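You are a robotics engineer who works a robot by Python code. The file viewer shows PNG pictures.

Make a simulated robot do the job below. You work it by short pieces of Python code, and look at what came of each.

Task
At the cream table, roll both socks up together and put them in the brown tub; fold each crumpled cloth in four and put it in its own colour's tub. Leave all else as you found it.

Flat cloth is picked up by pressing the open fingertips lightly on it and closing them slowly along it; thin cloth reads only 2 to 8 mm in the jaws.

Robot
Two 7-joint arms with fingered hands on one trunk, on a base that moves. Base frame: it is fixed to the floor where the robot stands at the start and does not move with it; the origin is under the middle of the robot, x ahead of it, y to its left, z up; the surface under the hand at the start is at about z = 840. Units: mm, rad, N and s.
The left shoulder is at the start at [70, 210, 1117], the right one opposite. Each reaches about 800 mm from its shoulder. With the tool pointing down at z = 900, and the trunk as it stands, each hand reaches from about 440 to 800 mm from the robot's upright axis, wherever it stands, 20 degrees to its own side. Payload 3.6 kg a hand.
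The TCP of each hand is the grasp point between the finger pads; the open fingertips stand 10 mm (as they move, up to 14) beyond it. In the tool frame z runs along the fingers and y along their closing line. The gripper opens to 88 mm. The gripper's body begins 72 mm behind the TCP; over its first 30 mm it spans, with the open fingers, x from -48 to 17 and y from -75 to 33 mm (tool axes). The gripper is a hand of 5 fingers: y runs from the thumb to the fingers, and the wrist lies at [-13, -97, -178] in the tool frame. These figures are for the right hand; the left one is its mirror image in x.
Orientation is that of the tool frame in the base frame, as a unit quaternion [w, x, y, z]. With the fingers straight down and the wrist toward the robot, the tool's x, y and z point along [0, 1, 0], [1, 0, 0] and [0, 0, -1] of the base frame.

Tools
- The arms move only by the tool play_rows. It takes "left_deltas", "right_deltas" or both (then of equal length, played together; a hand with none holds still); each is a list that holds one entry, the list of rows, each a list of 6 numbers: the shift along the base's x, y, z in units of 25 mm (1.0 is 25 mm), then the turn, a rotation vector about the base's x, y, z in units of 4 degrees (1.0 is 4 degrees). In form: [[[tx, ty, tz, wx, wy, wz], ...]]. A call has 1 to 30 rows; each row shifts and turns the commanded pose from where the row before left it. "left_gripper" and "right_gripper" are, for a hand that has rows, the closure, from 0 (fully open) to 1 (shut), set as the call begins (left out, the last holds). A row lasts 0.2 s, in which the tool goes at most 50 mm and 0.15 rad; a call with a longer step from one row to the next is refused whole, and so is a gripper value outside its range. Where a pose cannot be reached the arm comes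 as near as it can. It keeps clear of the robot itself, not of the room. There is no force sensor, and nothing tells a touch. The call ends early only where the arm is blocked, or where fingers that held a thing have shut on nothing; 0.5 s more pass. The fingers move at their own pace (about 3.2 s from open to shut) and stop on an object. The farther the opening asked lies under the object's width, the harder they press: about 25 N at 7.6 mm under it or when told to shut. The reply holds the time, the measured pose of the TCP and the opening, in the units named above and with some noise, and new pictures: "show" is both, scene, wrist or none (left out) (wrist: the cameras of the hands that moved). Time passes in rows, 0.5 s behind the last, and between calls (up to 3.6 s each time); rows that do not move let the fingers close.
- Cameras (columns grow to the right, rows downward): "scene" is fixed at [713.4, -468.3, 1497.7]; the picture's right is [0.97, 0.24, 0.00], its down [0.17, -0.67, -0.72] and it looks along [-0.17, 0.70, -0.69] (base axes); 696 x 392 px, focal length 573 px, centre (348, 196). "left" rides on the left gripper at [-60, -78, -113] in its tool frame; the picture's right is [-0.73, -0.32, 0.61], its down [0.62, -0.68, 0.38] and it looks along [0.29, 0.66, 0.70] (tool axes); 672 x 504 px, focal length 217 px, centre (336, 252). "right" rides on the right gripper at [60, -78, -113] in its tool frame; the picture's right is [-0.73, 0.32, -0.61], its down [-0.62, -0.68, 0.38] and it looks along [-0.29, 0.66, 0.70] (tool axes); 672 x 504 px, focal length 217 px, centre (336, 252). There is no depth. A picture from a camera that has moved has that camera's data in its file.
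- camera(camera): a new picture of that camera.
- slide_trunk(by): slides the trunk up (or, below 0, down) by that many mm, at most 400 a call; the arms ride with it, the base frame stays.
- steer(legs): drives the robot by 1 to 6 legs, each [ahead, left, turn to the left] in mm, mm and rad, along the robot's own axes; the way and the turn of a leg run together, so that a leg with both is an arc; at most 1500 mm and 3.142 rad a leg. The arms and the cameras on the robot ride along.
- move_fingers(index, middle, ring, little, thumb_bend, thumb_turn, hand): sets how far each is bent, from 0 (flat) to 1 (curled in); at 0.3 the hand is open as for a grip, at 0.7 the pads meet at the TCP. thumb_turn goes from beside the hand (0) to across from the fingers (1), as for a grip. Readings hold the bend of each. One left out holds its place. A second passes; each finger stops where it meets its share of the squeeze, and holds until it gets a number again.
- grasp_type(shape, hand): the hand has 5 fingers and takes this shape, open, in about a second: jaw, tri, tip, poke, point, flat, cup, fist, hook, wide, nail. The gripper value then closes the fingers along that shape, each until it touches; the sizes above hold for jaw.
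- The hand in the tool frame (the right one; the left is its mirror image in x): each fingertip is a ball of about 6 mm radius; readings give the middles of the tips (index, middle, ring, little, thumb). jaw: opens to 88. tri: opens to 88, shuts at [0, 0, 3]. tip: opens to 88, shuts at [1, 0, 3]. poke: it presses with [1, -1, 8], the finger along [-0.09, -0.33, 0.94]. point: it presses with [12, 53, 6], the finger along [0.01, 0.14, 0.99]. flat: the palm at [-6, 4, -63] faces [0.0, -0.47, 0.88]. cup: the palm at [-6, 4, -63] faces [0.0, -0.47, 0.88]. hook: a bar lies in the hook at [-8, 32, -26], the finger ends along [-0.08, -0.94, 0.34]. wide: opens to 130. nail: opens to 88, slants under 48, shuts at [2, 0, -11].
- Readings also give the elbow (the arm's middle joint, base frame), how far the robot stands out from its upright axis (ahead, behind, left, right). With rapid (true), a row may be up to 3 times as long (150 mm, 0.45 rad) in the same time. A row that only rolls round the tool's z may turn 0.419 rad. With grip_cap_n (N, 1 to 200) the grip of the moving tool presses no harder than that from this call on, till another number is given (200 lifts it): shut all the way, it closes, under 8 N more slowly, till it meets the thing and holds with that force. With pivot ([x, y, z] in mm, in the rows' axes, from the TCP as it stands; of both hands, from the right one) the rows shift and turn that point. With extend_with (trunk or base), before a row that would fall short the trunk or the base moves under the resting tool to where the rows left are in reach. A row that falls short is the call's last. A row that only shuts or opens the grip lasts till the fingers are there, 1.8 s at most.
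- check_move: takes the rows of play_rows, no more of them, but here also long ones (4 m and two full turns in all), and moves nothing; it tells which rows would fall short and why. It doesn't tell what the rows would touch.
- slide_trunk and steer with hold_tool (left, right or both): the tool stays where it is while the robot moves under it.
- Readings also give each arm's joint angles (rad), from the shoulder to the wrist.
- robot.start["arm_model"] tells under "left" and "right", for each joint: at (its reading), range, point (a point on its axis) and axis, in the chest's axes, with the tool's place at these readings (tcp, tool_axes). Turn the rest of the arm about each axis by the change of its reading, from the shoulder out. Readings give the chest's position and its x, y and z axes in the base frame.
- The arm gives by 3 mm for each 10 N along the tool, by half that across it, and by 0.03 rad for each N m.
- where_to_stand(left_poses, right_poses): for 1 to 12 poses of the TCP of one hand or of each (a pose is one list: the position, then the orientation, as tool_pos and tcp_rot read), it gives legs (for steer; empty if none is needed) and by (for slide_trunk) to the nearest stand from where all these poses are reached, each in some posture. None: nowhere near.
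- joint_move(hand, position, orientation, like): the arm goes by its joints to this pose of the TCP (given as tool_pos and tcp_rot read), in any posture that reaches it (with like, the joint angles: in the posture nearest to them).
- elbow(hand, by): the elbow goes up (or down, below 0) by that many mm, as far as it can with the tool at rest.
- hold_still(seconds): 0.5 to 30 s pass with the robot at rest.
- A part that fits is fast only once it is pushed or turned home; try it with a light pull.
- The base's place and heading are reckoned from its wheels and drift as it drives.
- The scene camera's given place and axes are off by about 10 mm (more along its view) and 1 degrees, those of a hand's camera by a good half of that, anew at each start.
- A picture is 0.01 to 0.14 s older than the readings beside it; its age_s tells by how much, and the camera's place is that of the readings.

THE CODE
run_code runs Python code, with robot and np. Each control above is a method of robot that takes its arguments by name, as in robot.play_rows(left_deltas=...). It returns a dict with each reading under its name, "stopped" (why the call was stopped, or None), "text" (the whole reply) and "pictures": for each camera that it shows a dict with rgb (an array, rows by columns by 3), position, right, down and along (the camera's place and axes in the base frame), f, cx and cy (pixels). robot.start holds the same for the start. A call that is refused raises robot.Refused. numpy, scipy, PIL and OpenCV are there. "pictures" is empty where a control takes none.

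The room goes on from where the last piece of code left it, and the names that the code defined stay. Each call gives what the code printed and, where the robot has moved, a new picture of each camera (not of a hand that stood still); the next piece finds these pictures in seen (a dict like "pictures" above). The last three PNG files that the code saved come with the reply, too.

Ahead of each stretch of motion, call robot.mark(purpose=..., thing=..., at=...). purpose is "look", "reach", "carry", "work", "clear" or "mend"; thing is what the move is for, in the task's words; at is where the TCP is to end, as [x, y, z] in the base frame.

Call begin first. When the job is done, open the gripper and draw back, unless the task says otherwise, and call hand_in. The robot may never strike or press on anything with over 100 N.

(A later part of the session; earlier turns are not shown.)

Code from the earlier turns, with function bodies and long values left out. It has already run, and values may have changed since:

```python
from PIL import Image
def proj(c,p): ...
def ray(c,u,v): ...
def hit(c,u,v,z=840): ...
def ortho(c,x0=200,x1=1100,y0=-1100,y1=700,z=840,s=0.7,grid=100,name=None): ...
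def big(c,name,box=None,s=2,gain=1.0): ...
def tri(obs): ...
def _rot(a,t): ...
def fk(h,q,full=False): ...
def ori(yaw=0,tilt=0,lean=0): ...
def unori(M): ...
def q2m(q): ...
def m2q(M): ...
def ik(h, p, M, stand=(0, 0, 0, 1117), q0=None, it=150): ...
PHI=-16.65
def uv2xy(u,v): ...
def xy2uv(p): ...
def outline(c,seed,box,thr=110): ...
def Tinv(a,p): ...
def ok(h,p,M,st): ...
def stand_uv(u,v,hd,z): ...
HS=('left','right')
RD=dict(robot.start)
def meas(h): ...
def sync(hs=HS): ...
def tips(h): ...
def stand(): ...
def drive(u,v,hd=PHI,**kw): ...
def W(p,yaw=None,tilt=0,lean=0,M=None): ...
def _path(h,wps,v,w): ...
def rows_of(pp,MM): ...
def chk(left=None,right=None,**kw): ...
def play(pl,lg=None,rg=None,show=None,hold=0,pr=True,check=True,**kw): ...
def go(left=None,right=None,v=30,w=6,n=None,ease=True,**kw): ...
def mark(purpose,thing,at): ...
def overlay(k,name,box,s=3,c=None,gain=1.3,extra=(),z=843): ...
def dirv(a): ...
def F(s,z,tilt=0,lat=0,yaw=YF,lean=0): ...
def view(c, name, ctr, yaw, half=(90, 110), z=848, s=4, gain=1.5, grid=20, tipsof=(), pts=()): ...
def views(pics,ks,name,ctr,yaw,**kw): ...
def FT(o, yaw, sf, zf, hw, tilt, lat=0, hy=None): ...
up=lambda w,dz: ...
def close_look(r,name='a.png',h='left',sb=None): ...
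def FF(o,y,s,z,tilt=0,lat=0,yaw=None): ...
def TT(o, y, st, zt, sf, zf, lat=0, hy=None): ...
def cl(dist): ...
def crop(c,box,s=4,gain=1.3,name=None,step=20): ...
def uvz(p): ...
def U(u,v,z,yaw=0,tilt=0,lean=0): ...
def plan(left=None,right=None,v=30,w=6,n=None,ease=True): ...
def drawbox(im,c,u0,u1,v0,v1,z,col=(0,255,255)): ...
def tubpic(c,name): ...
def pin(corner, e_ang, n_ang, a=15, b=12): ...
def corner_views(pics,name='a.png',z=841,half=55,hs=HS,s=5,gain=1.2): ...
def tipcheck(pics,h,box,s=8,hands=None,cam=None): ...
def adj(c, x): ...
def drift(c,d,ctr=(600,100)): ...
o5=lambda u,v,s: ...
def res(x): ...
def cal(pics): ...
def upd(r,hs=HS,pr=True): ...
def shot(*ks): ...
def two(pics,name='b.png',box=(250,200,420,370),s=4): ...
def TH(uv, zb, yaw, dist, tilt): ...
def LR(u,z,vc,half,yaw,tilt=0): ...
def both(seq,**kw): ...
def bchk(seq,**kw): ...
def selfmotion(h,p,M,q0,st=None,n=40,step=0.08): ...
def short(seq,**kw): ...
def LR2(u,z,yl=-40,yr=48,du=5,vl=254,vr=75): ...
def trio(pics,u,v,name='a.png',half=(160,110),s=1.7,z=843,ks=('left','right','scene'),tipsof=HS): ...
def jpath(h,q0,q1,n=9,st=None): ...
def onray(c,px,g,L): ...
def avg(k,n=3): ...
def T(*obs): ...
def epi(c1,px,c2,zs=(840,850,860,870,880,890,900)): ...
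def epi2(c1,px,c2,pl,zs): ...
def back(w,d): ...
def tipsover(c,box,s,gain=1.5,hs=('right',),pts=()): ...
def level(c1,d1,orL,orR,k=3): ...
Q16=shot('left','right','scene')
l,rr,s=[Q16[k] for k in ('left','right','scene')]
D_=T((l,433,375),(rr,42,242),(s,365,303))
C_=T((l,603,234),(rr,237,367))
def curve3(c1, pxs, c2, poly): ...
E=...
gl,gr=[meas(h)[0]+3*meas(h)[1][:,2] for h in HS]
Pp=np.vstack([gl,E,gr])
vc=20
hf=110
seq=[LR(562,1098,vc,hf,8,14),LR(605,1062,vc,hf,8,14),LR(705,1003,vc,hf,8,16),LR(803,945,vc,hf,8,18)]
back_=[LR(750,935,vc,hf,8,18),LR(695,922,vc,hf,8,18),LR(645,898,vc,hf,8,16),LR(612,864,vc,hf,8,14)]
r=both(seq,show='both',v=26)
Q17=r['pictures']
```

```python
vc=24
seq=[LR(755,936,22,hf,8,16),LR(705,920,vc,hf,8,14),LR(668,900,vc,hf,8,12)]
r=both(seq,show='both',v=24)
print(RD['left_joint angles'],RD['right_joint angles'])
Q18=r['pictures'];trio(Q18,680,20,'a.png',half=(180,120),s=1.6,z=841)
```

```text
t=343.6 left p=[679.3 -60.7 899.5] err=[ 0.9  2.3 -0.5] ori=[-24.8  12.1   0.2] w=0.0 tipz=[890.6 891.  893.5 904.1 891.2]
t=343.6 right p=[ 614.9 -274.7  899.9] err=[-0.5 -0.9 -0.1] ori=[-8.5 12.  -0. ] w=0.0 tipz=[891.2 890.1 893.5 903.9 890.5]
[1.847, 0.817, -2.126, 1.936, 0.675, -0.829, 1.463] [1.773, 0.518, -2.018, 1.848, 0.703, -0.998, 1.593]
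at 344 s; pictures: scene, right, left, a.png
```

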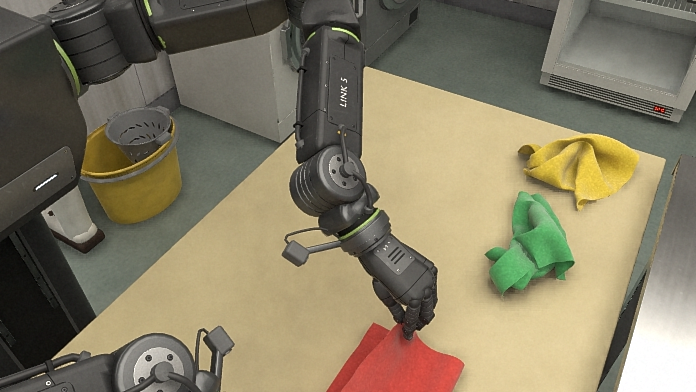

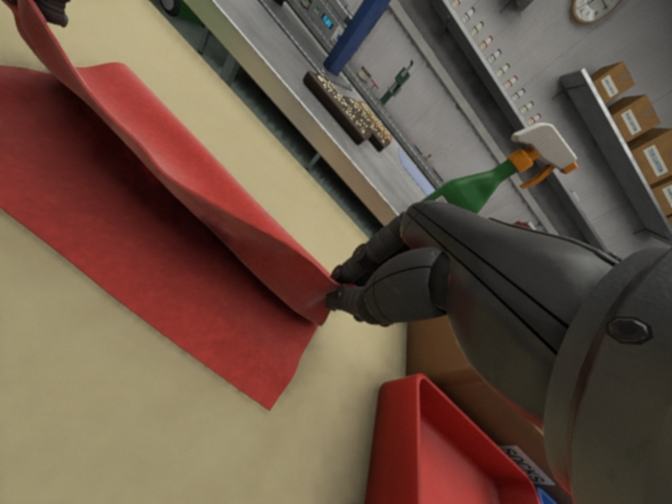

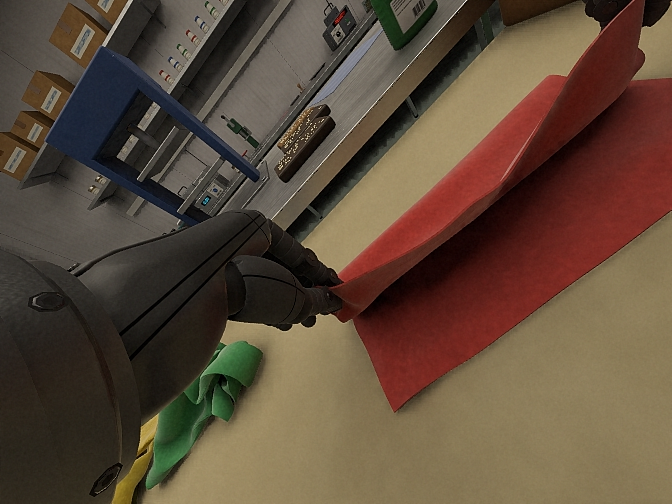

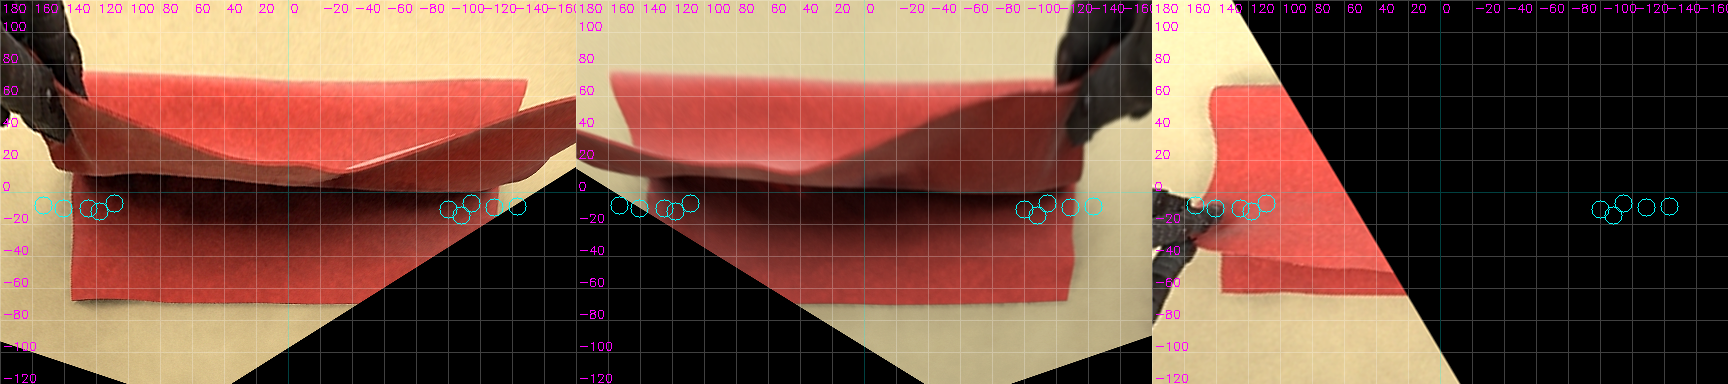

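```python
seq=[LR(642,881,vc,hf+1,8,12),LR(626,862,vc,hf+1,8,12)]
r=both(seq,show='wrist',v=16)
a=np.hstack([view(r['pictures'][h],None,uv2xy(640,v_),PHI,half=(60,60),z=843,s=4,gain=1.6 if h=='left' else 1.2,tipsof=[h]) for h,v_ in (('left',135),('right',-87))])
Image.fromarray(a).save('b.png');two(r['pictures'],'c.png',box=(250,200,420,400),s=4)
```

```text
t=345.3 left p=[639.3 -48.3 862.2] err=[0.9 1.7 0.2] ori=[-24.8  12.1   0.2] w=0.0 tipz=[853.3 853.7 856.2 866.8 853.9]
t=345.3 right p=[ 574.4 -263.9  862.4] err=[-0.4 -1.2  0.4] ori=[-8.6 11.8  0.2] w=0.0 tipz=[853.7 852.6 856.  866.3 853. ]
at 345 s; pictures: scene, right, left, b.png, c.png
```

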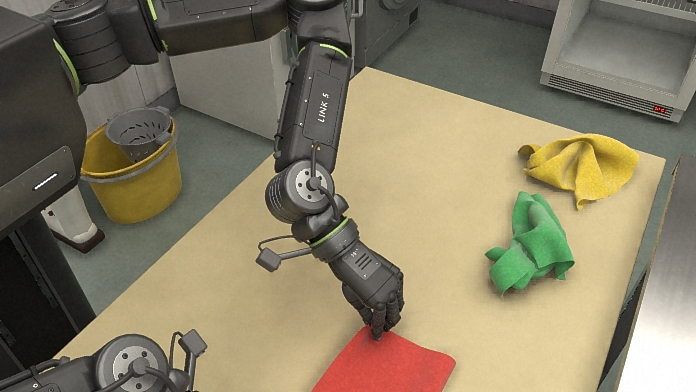

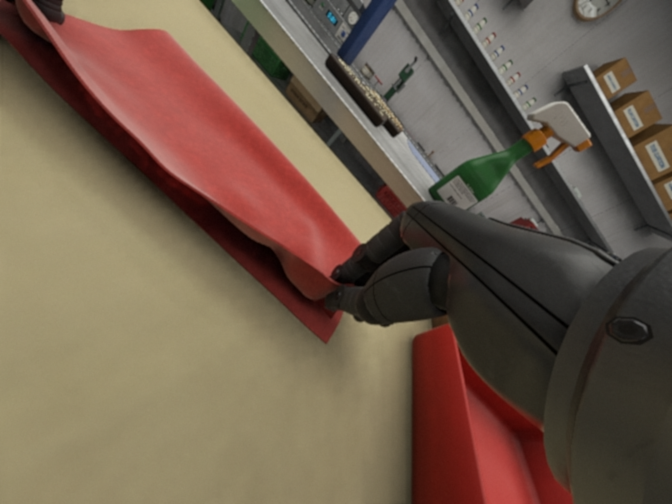

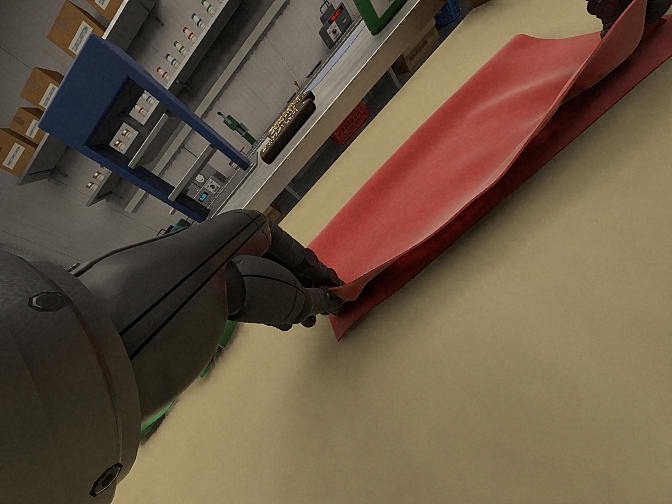

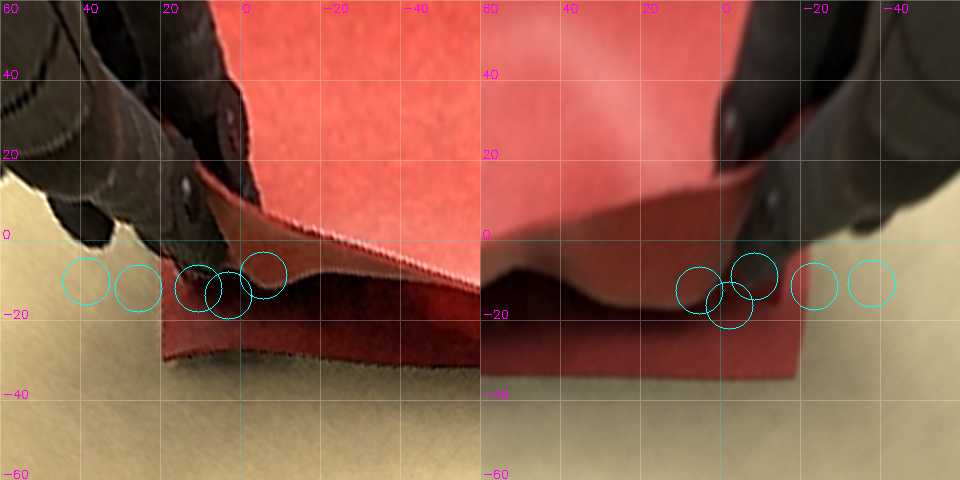

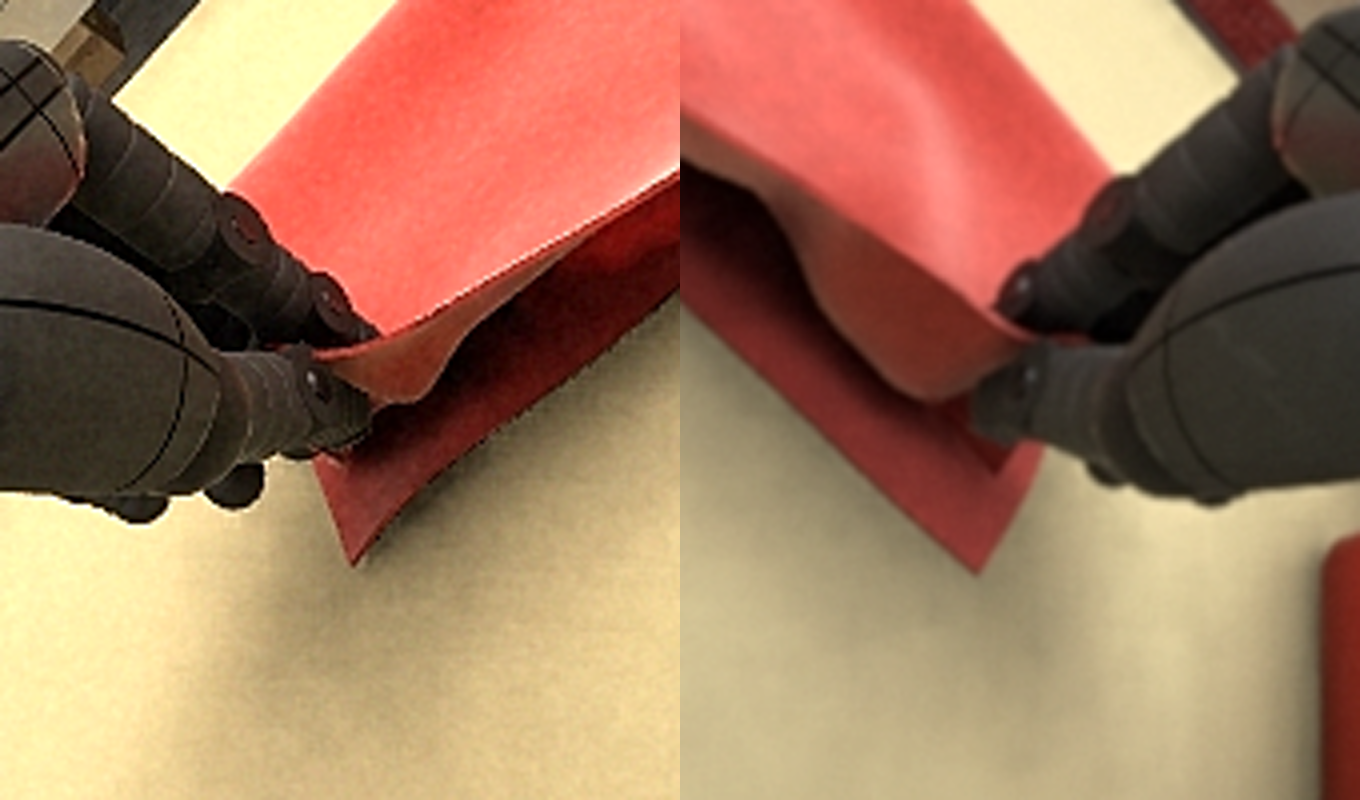

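```python
mark('clear','red cloth',U(630,-87,900)[0])
r=both([LR(629,864,vc,hf+1,8,10)],n=7,ease=False,lg=cl(62),rg=cl(68),show='wrist')
two(r['pictures'],'c.png',box=(250,200,420,400),s=4)
L=[U(625,137,895,-10,8),U(600,190,935,-25,4),U(575,255,950,-40,0)]
Rr=[U(628,-87,895,12,8),U(648,-35,900,50,3),U(668,24,872,90,0)]
print(short(list(zip(L,Rr))))
mark('reach','red cloth',U(668,24,849)[0])
r=go(left=L,right=Rr,show='both')
print(RD['left_joint angles'],RD['right_joint angles'])
Q19=r['pictures'];trio(Q19,670,24,'a.png',half=(180,120),s=1.6,z=843)
```

```text
t=347.1 left p=[642.2 -49.2 863.6] err=[ 0.9  1.7 -0.4] ori=[-24.7   9.9  -0.3] w=48.1 tipz=[860.5 859.6 863.1 873.4 850.6]
t=347.1 right p=[ 577.5 -264.8  864.1] err=[-0.2 -1.2  0.1] ori=[-8.5 10.  -0.1] w=55.1 tipz=[860.  860.6 864.4 874.2 850.4]
(16, ['every row is in reach'])
t=351.4 left p=[624.5  81.5 949.6] err=[ 0.5  1.9 -0.4] ori=[-56.8   0.    0.1] w=48.1 tipz=[941.1 940.3 944.  953.4 942. ]
t=351.4 right p=[ 646.2 -168.8  872.4] err=[-0.7 -0.4  0.4] ori=[73.6 -0.1  0.1] w=55.1 tipz=[862.2 862.8 866.7 876.2 864.8]
[2.068, 1.314, -2.1, 1.963, 1.731, -0.838, -0.115] [1.506, 0.175, -1.688, 0.991, 2.103, -0.993, -0.948]
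at 351 s; pictures: scene, right, left, c.png, a.png
```

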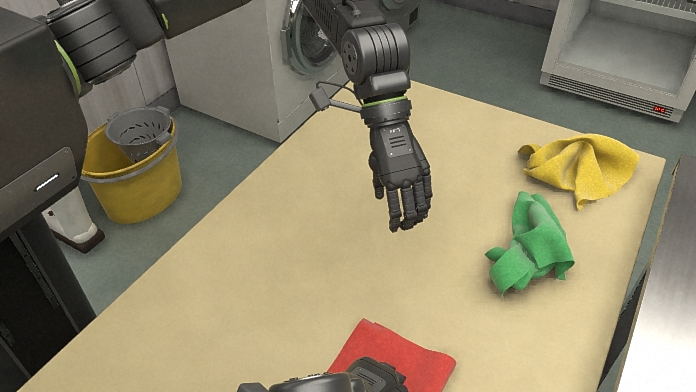

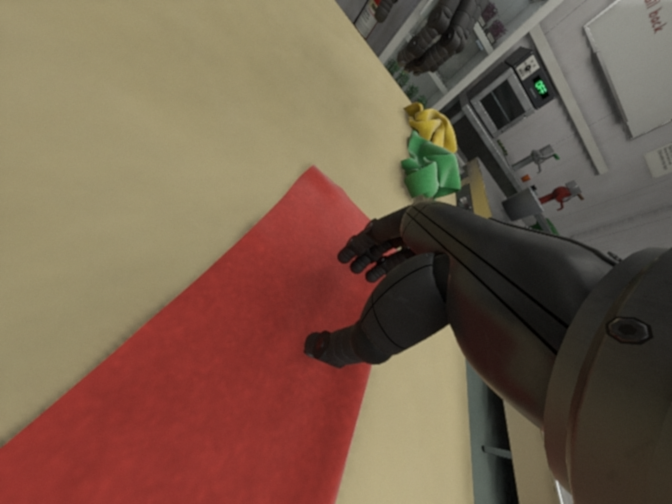

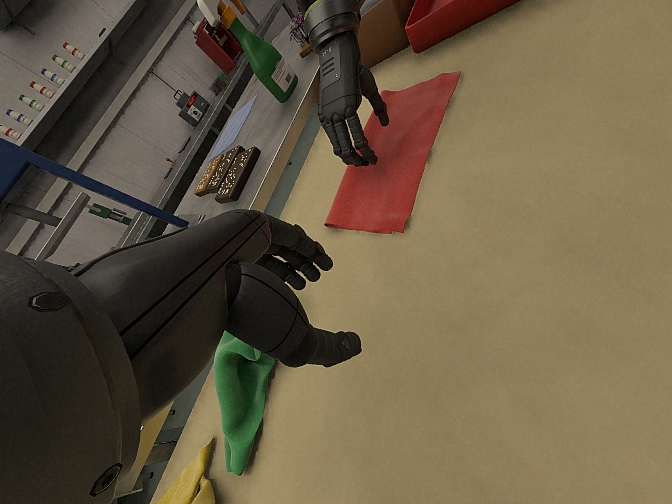

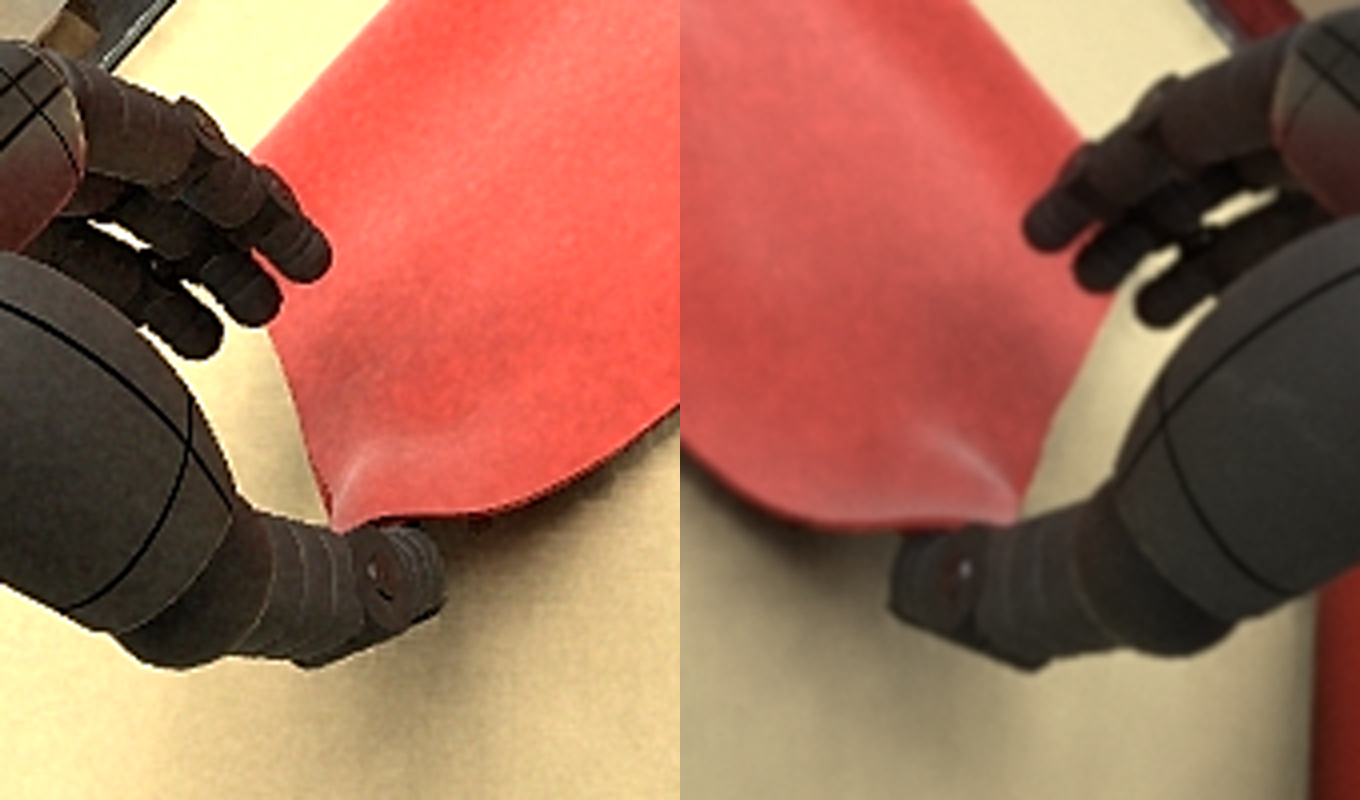

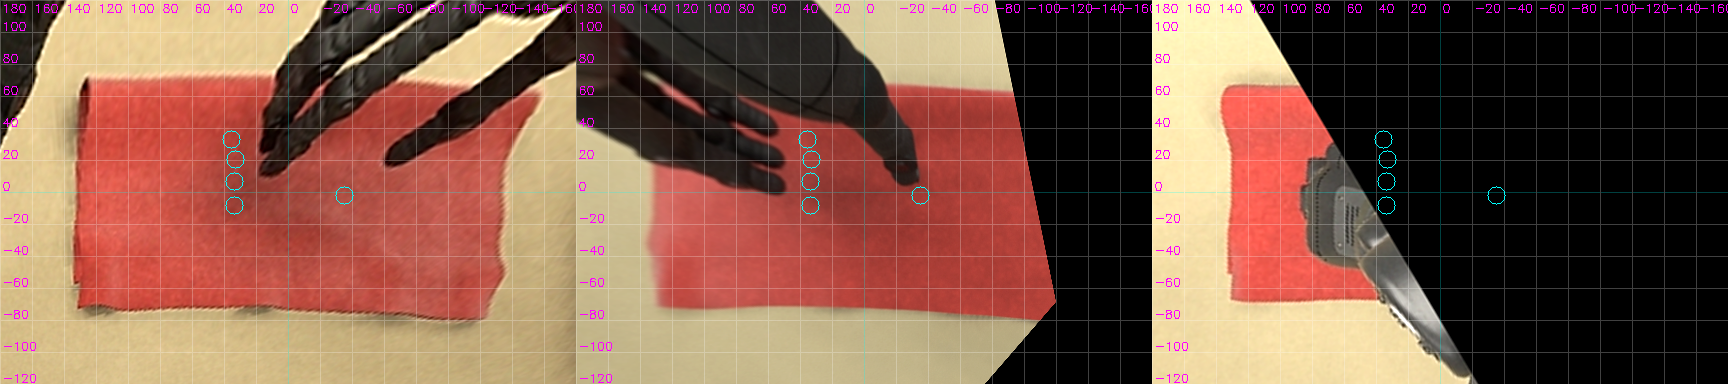

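```python
for w in [U(620,-120,960,88,5),U(596,-260,905,82,14),U(596,-332,864,82,18),U(596,-332,864,90,18),U(596,-332,864,75,18)]:
    q,e,m,j,el=ik('right',*w,stand(),q0=RD['right_joint angles']);print(uvz(w[0]),q.round(2),round(e,1),round(m,2),j,uvz(el))
car=[U(668,25,950,90,0),U(645,-50,968,88,3),U(605,-170,945,85,10),U(596,-260,905,82,15),U(596,-332,864,82,18)]
c=chk(right=[U(671,25,849,90)]+car)
```

```text
[ 620. -120.  960.] [ 1.59  0.71 -1.56  1.49  2.13 -1.08 -0.89] 0.0 0.33 6 [ 399. -417. 1121.]
[ 596. -260.  905.] [ 1.25  1.07 -1.32  1.53  2.24 -1.11 -1.21] 0.0 0.31 6 [ 311. -495. 1069.]
[ 596. -332.  864.] [ 1.12  1.1  -1.27  1.3   2.38 -1.23 -1.52] 0.0 0.19 6 [ 297. -500. 1053.]
[ 596. -332.  864.] [ 1.26  1.04 -1.47  1.18  2.47 -1.34 -1.67] 0.0 0.07 6 [ 320. -489. 1065.]
[ 596. -332.  864.] [ 0.97  1.14 -1.08  1.39  2.29 -1.13 -1.39] 0.0 0.28 6 [ 278. -507. 1042.]
19 rows: every row is in reach
right fingertips at the last pose, as now bent (base frame): [[485.0, -457.0, 871.0], [497.0, -463.0, 872.0], [510.0, -470.0, 875.0], [521.0, -476.0, 885.0], [462.0, -519.0, 852.0]]
at 351 s; pictures: scene
```

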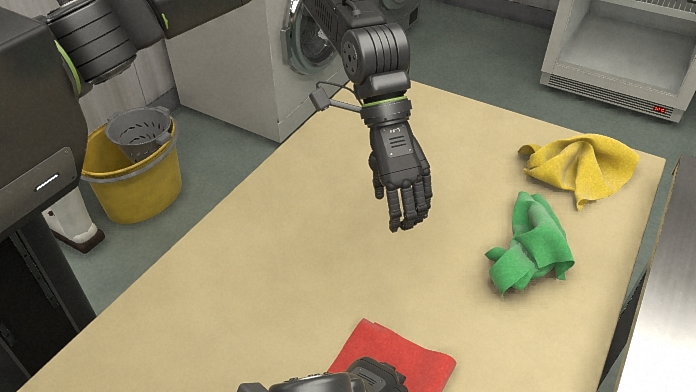

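```python
g=U(670,24,848.3,90)
r=go(right=[g],n=4)
mark('work','red cloth',U(668,25,950)[0])
r=go(right=[g],n=1,hold=9,rg=1,show='wrist',grip_cap_n=25)
print(RD['right_fingertips'],RD['right_bend'])
Q20={**shot('left','scene'),**r['pictures']};trio(Q20,670,24,'a.png',half=(180,120),s=1.6,z=843)
Image.fromarray(np.hstack([crop(Q20['left'],(300,50,480,250),s=4,gain=1.8,step=1000),crop(Q20['right'],(230,170,410,370),s=4,gain=1.3,step=1000)])).save('b.png')
```

```text
t=352.5 right p=[ 648.  -169.1  851.3] err=[-0.8 -0.1  3. ] ori=[73.6  0.2  0. ] w=55.1 tipz=[841.3 841.9 845.8 855.3 843.5]
t=357.4 right p=[ 648.4 -169.   851.9] err=[-0.4 -0.   3.6] ori=[73.6  0.1  0. ] w=0.0 tipz=[842.7 842.7 844.8 856.3 843.8]
[[5.8, 5.0, 3.2], [-11.2, 2.2, 3.2], [-23.2, -1.7, 1.1], [-34.6, -0.1, -10.4], [-0.8, -6.3, 2.1]] [0.68, 0.71, 0.72, 0.72, 0.7, 1.0]
at 357 s; pictures: scene, right, a.png, b.png
```

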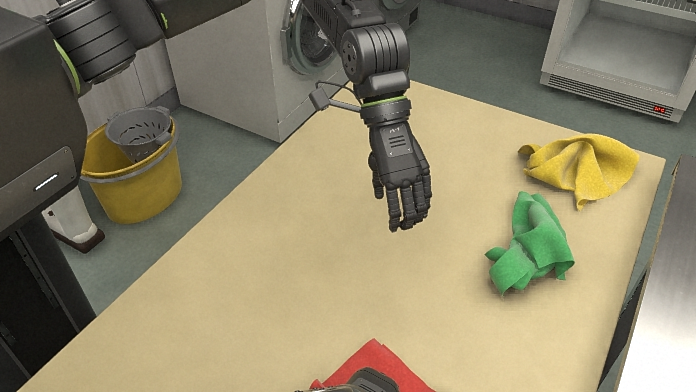

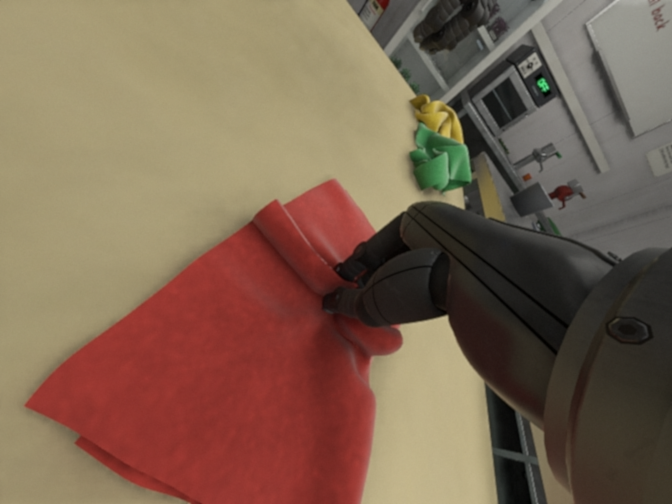

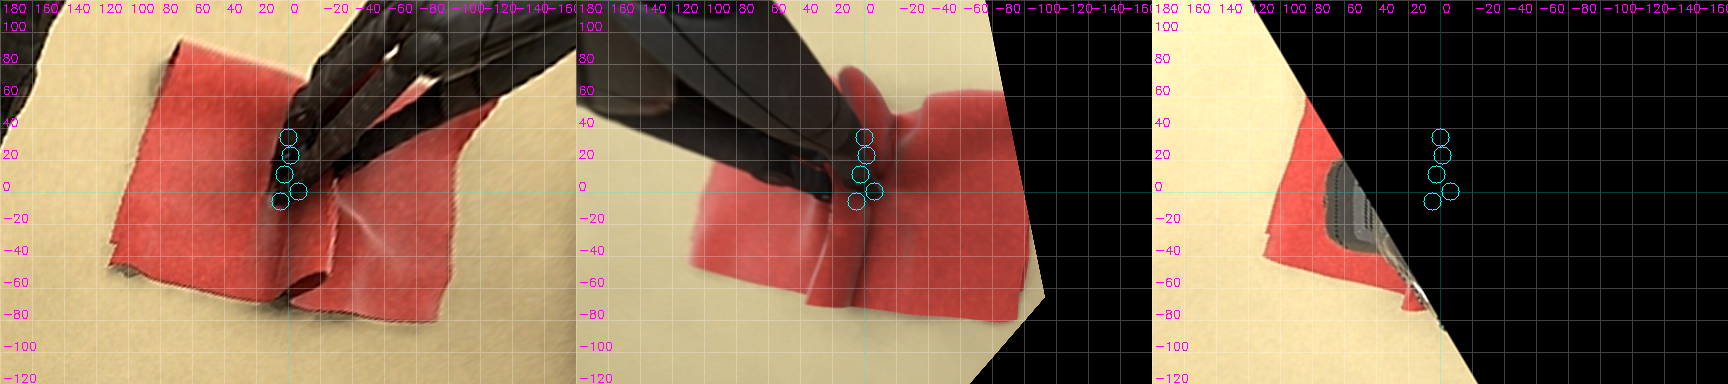

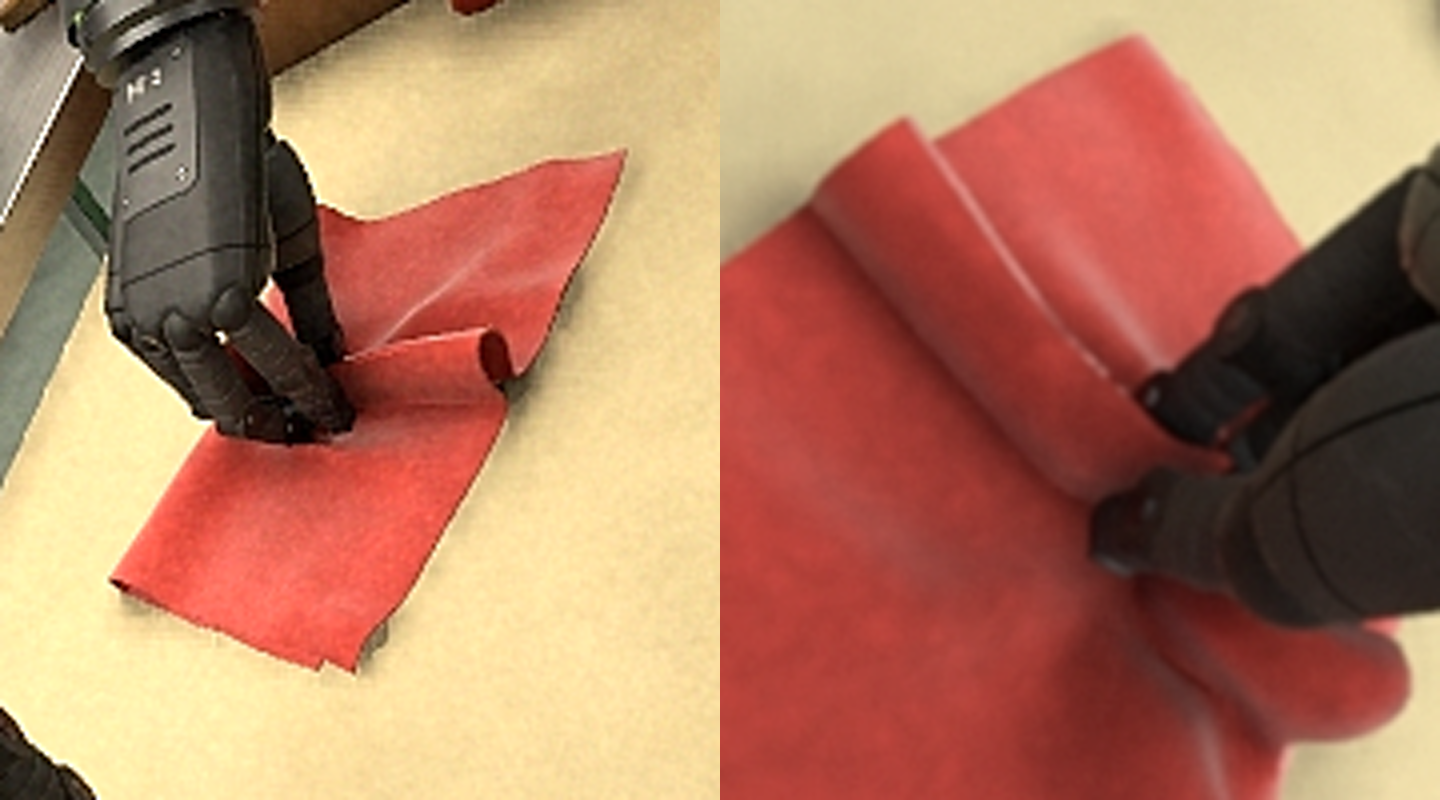

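```python
r=go(right=[U(668,24,915,90,0),U(655,-15,972,89,2)],v=20,show='wrist')
print(RD['right_fingertips'])
Q21={**shot('left','scene','right')}
Image.fromarray(np.hstack([crop(Q21['left'],(280,0,480,220),s=3.5,gain=1.8,step=1000),crop(Q21['right'],(200,200,420,420),s=3.5,gain=1.3,step=1000)])).save('b.png')
```

```text
t=359.7 right p=[ 622.3 -202.4  972.6] err=[-0.9 -0.4  0.6] ori=[72.6  1.8  0.2] w=0.0 tipz=[963.6 963.4 965.4 976.9 962.8]
[[5.8, 5.0, 3.2], [-11.2, 2.2, 3.2], [-23.2, -1.7, 1.1], [-34.6, -0.1, -10.4], [0.0, -5.3, 3.6]]
at 360 s; pictures: scene, right, b.png
```

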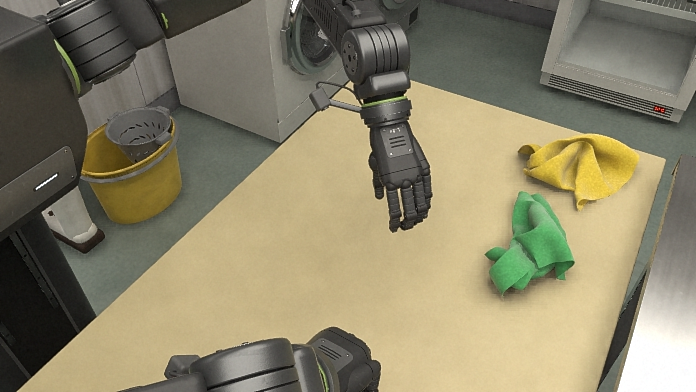

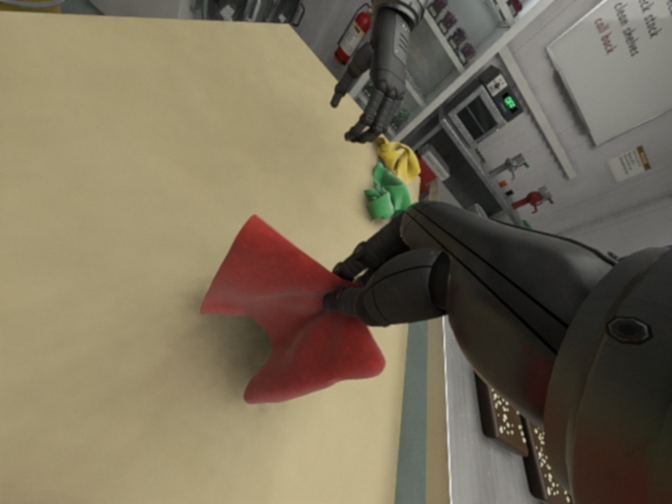

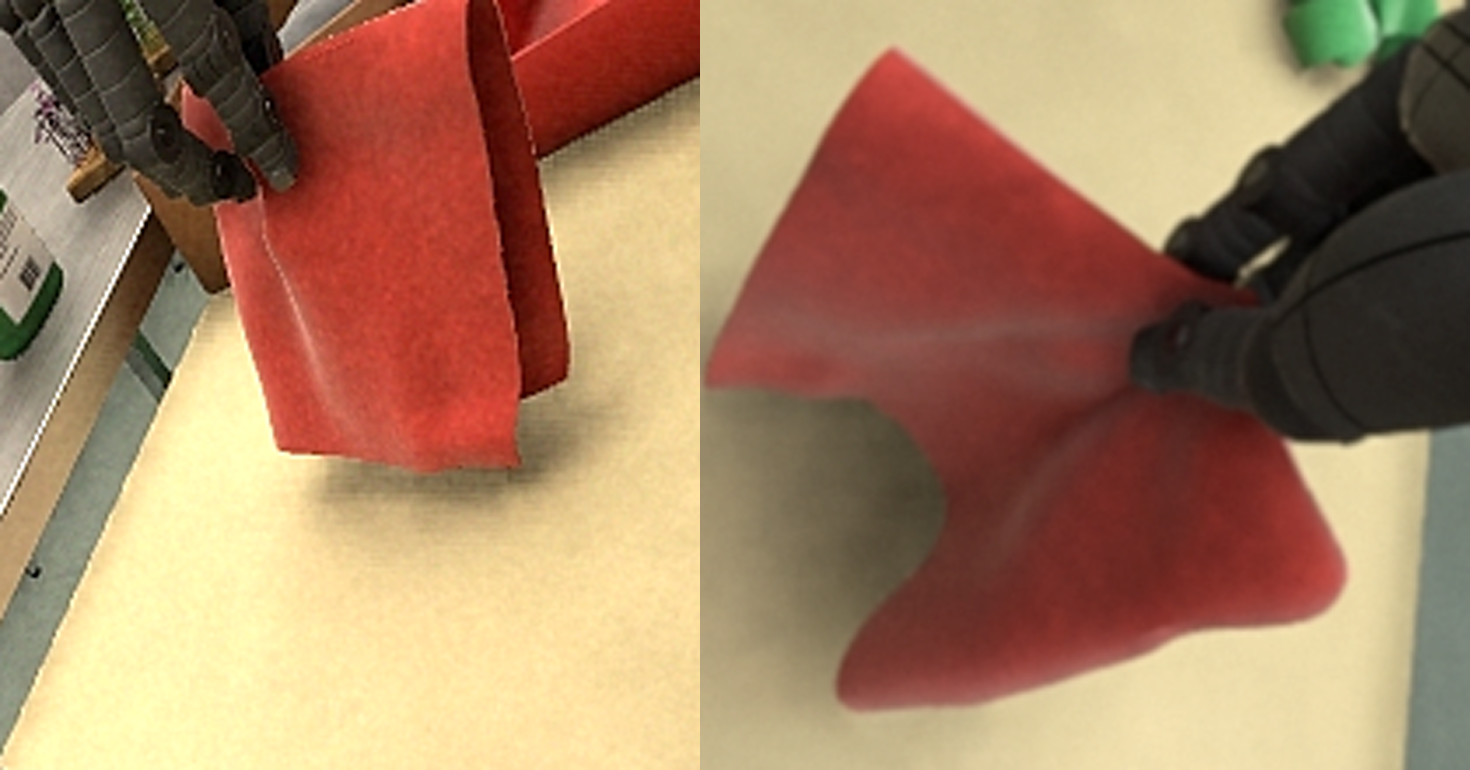

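```python
mark('carry','red cloth',U(596,-332,864)[0])
r=go(right=[U(612,-110,968,87,6),U(597,-195,940,85,11),U(596,-262,900,84,15)],v=26,show='wrist')
print(RD['right_fingertips'],RD['right_joint angles'])
Q22={**shot('left','right')}
tubpic(Q22['right'],'a.png')
crop(Q22['left'],(340,0,480,110),s=7,gain=1.8,step=1000,name='b.png');
```

```text
t=363.9 right p=[ 495.7 -422.   900.9] err=[-0.2 -0.2  0.9] ori=[67.2 14.7 -0.1] w=0.0 tipz=[893.1 892.4 893.4 905.  890.1]
[[5.8, 5.0, 3.2], [-11.2, 2.2, 3.2], [-23.2, -1.7, 1.1], [-34.6, -0.1, -10.4], [0.0, -5.3, 3.6]] [1.412, 1.091, -1.562, 1.529, 2.379, -1.058, -1.326]
at 364 s; pictures: scene, right, a.png, b.png
```

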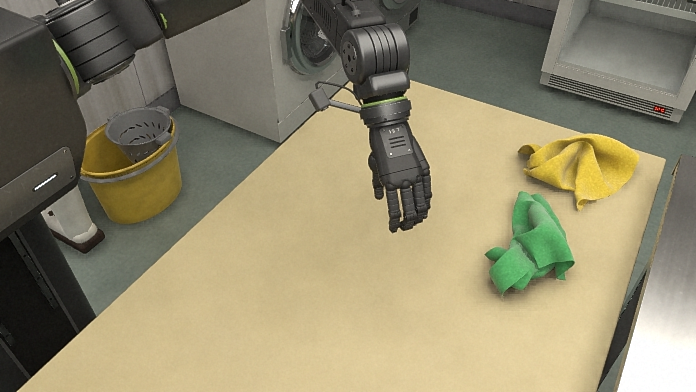

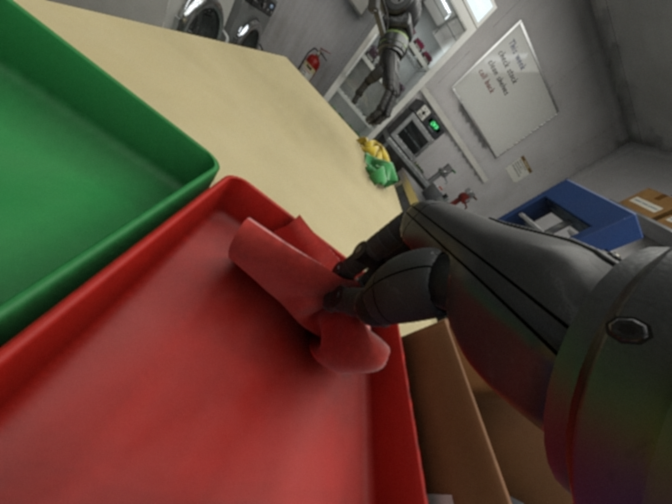

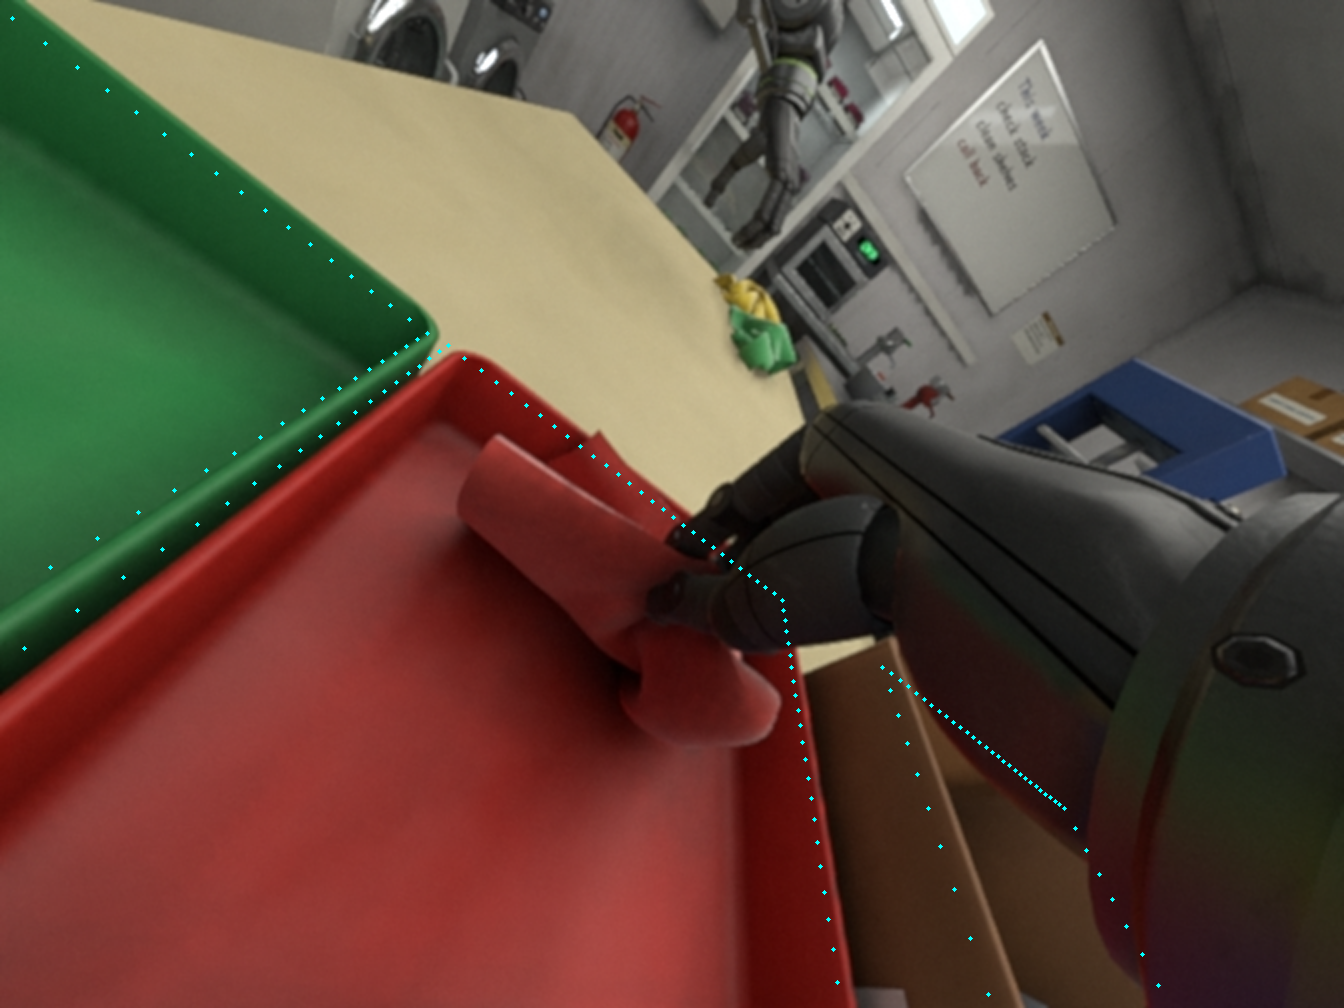

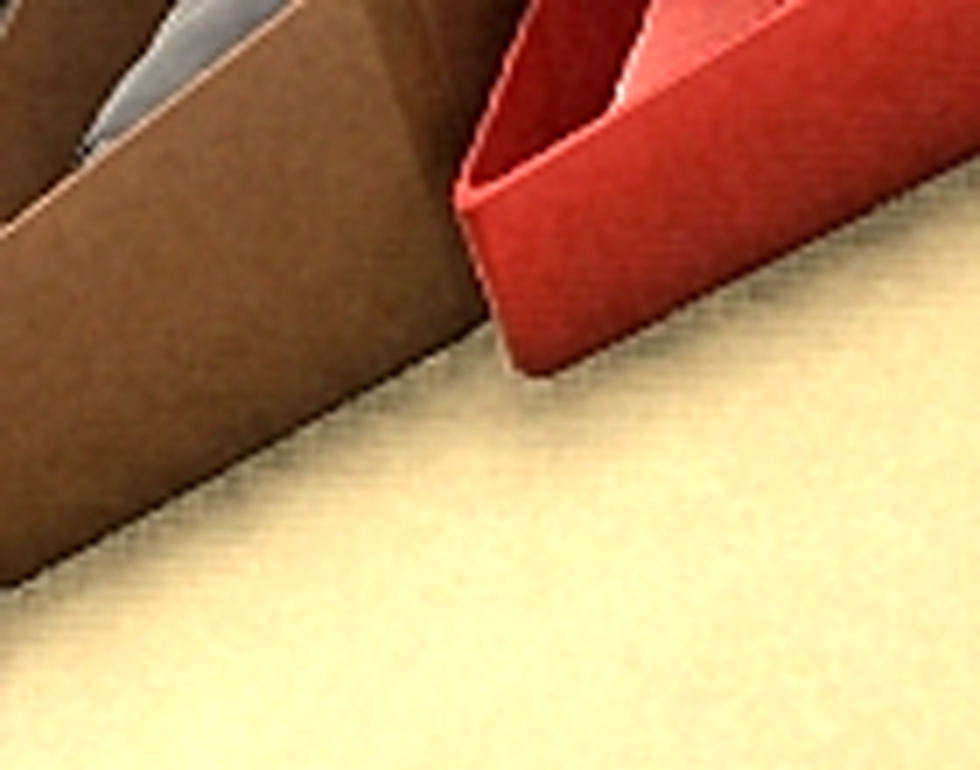

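```python
a=crop(Q22['right'],(210,190,410,390),s=4,gain=1.7,step=1000)
r=go(right=[U(597,-305,885,84,17),U(597,-334,865,84,18)],v=16,show='wrist')
print(RD['right_fingertips'],RD['right_joint angles'])
Q23=r['pictures'];b=crop(Q23['right'],(210,190,410,390),s=4,gain=1.7,step=1000)
Image.fromarray(np.hstack([a,b])).save('a.png')
view(Q23['right'],'b.png',uv2xy(591,-298),PHI,half=(110,110),z=848,s=3.5,gain=1.7,tipsof=['right']);
```

```text
t=365.6 right p=[ 476.1 -491.4  866. ] err=[-0.2 -0.3  1. ] ori=[67.2 17.9 -0. ] w=0.0 tipz=[858.5 857.6 858.4 869.9 854.9]
[[5.8, 5.0, 3.2], [-11.2, 2.2, 3.2], [-23.2, -1.7, 1.1], [-34.6, -0.1, -10.4], [0.0, -5.3, 3.6]] [1.274, 1.115, -1.492, 1.29, 2.489, -1.215, -1.595]
at 366 s; pictures: scene, right, a.png, b.png
```

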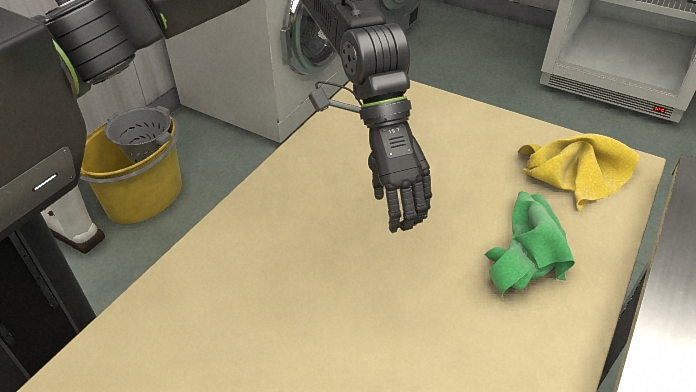

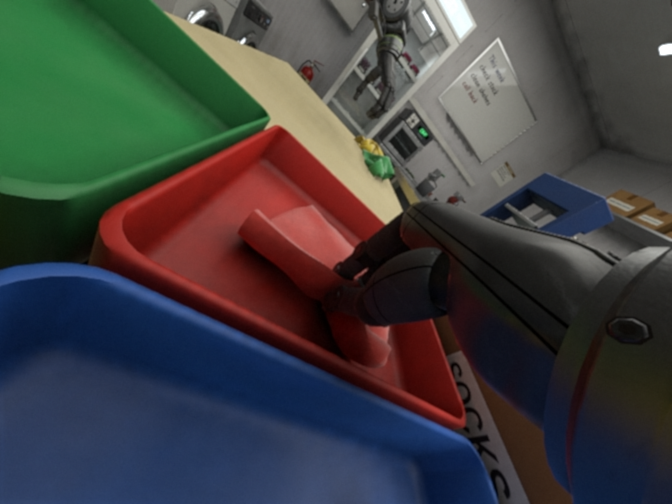

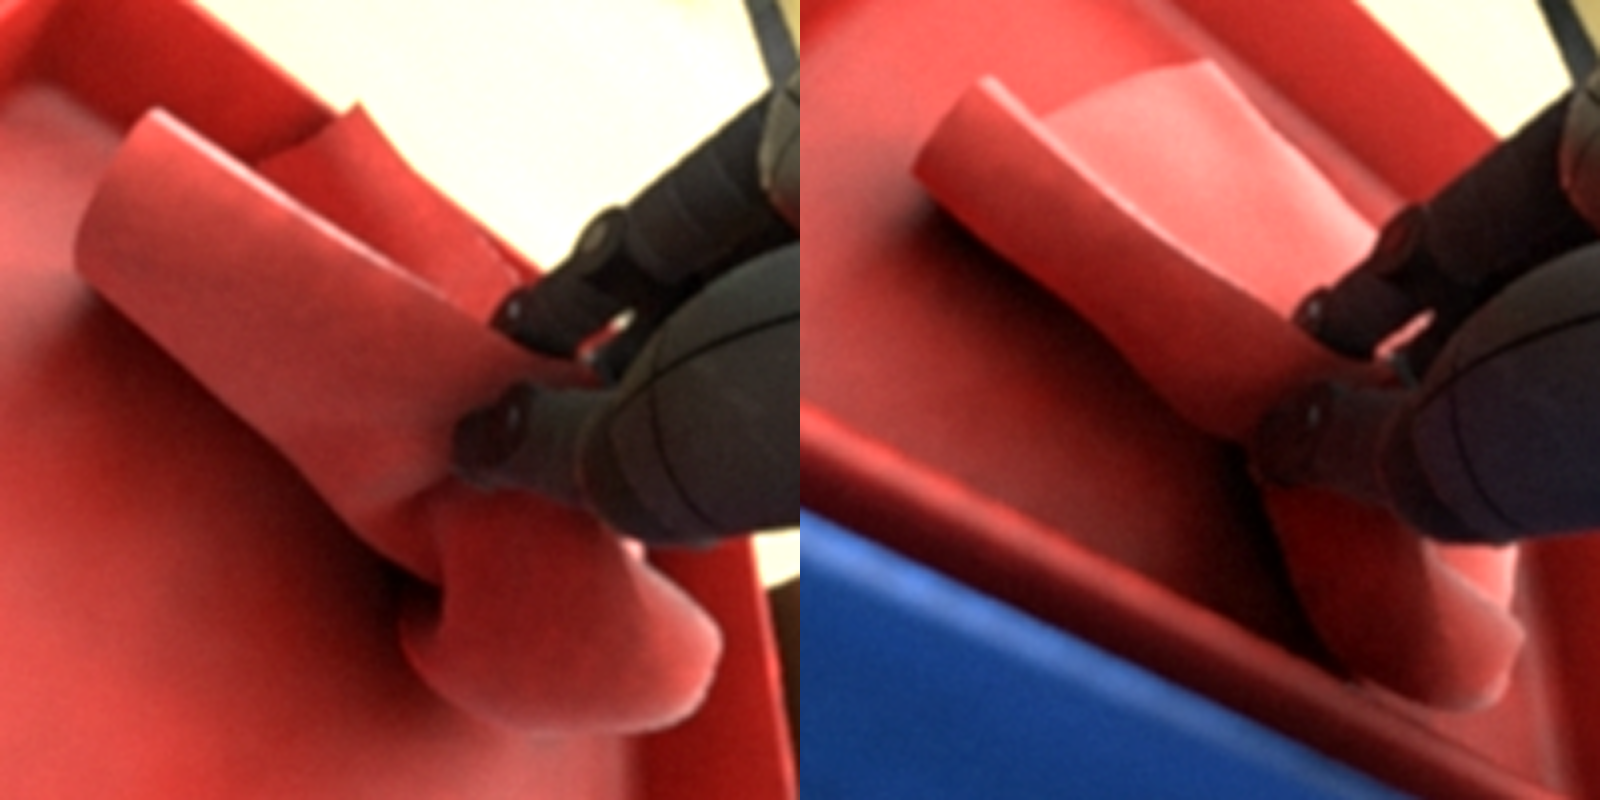

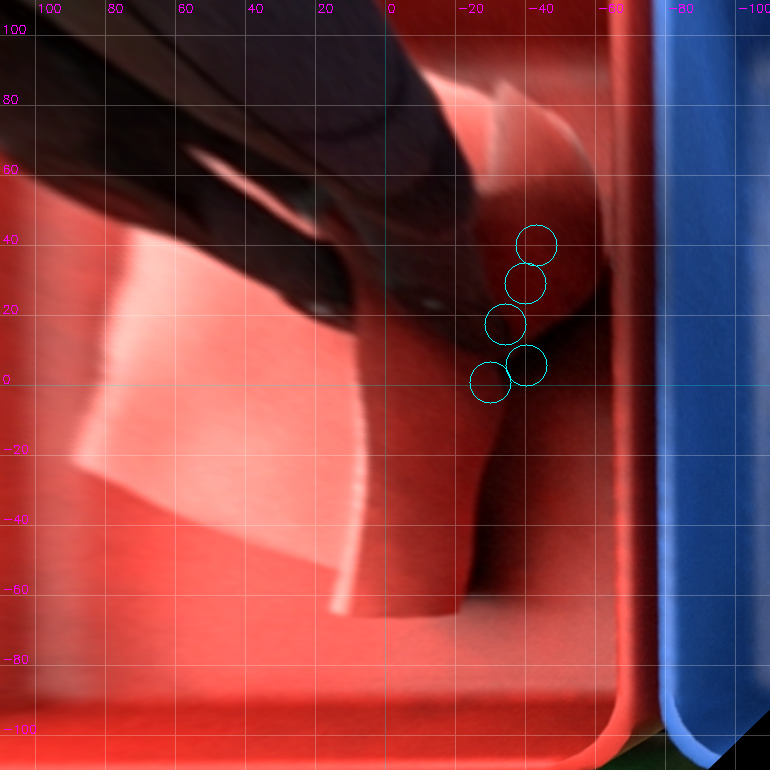

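```python
r=go(right=[U(587,-338,864,92,20)],n=4,show='wrist')
a=view(r['pictures']['right'],None,uv2xy(591,-298),PHI,half=(110,110),z=848,s=3.5,gain=1.7,tipsof=['right'])
mark('clear','red cloth',U(580,-300,950)[0])
r=go(right=[U(587,-334,870,90,17)],n=6,ease=False,rg=cl(54))
r=go(right=[U(587,-334,905,84,14),U(585,-290,955,60,5)],v=26,show='wrist')
Q24=r['pictures'];b=view(Q24['right'],None,uv2xy(591,-298),PHI,half=(110,110),z=848,s=3.5,gain=1.7,tipsof=['right'])
Image.fromarray(np.hstack([a,b])).save('a.png')
```

```text
t=366.8 right p=[ 465.5 -492.4  864.9] err=[-0.  -0.4  0.9] ori=[75.2 20.2 -0.2] w=0.0 tipz=[857.  856.7 857.3 868.7 854.6]
t=368.4 right p=[ 466.5 -488.8  870.7] err=[-0.2 -0.6  0.7] ori=[73.5 17.5 -0.1] w=42.1 tipz=[869.4 870.2 872.2 883.4 854.7]
t=371.3 right p=[ 476.4 -446.7  955.2] err=[-1.  -1.2  0.2] ori=[43.7  5.2  0.1] w=42.1 tipz=[948.2 948.6 951.  962.1 944.9]
at 371 s; pictures: scene, right, a.png
```

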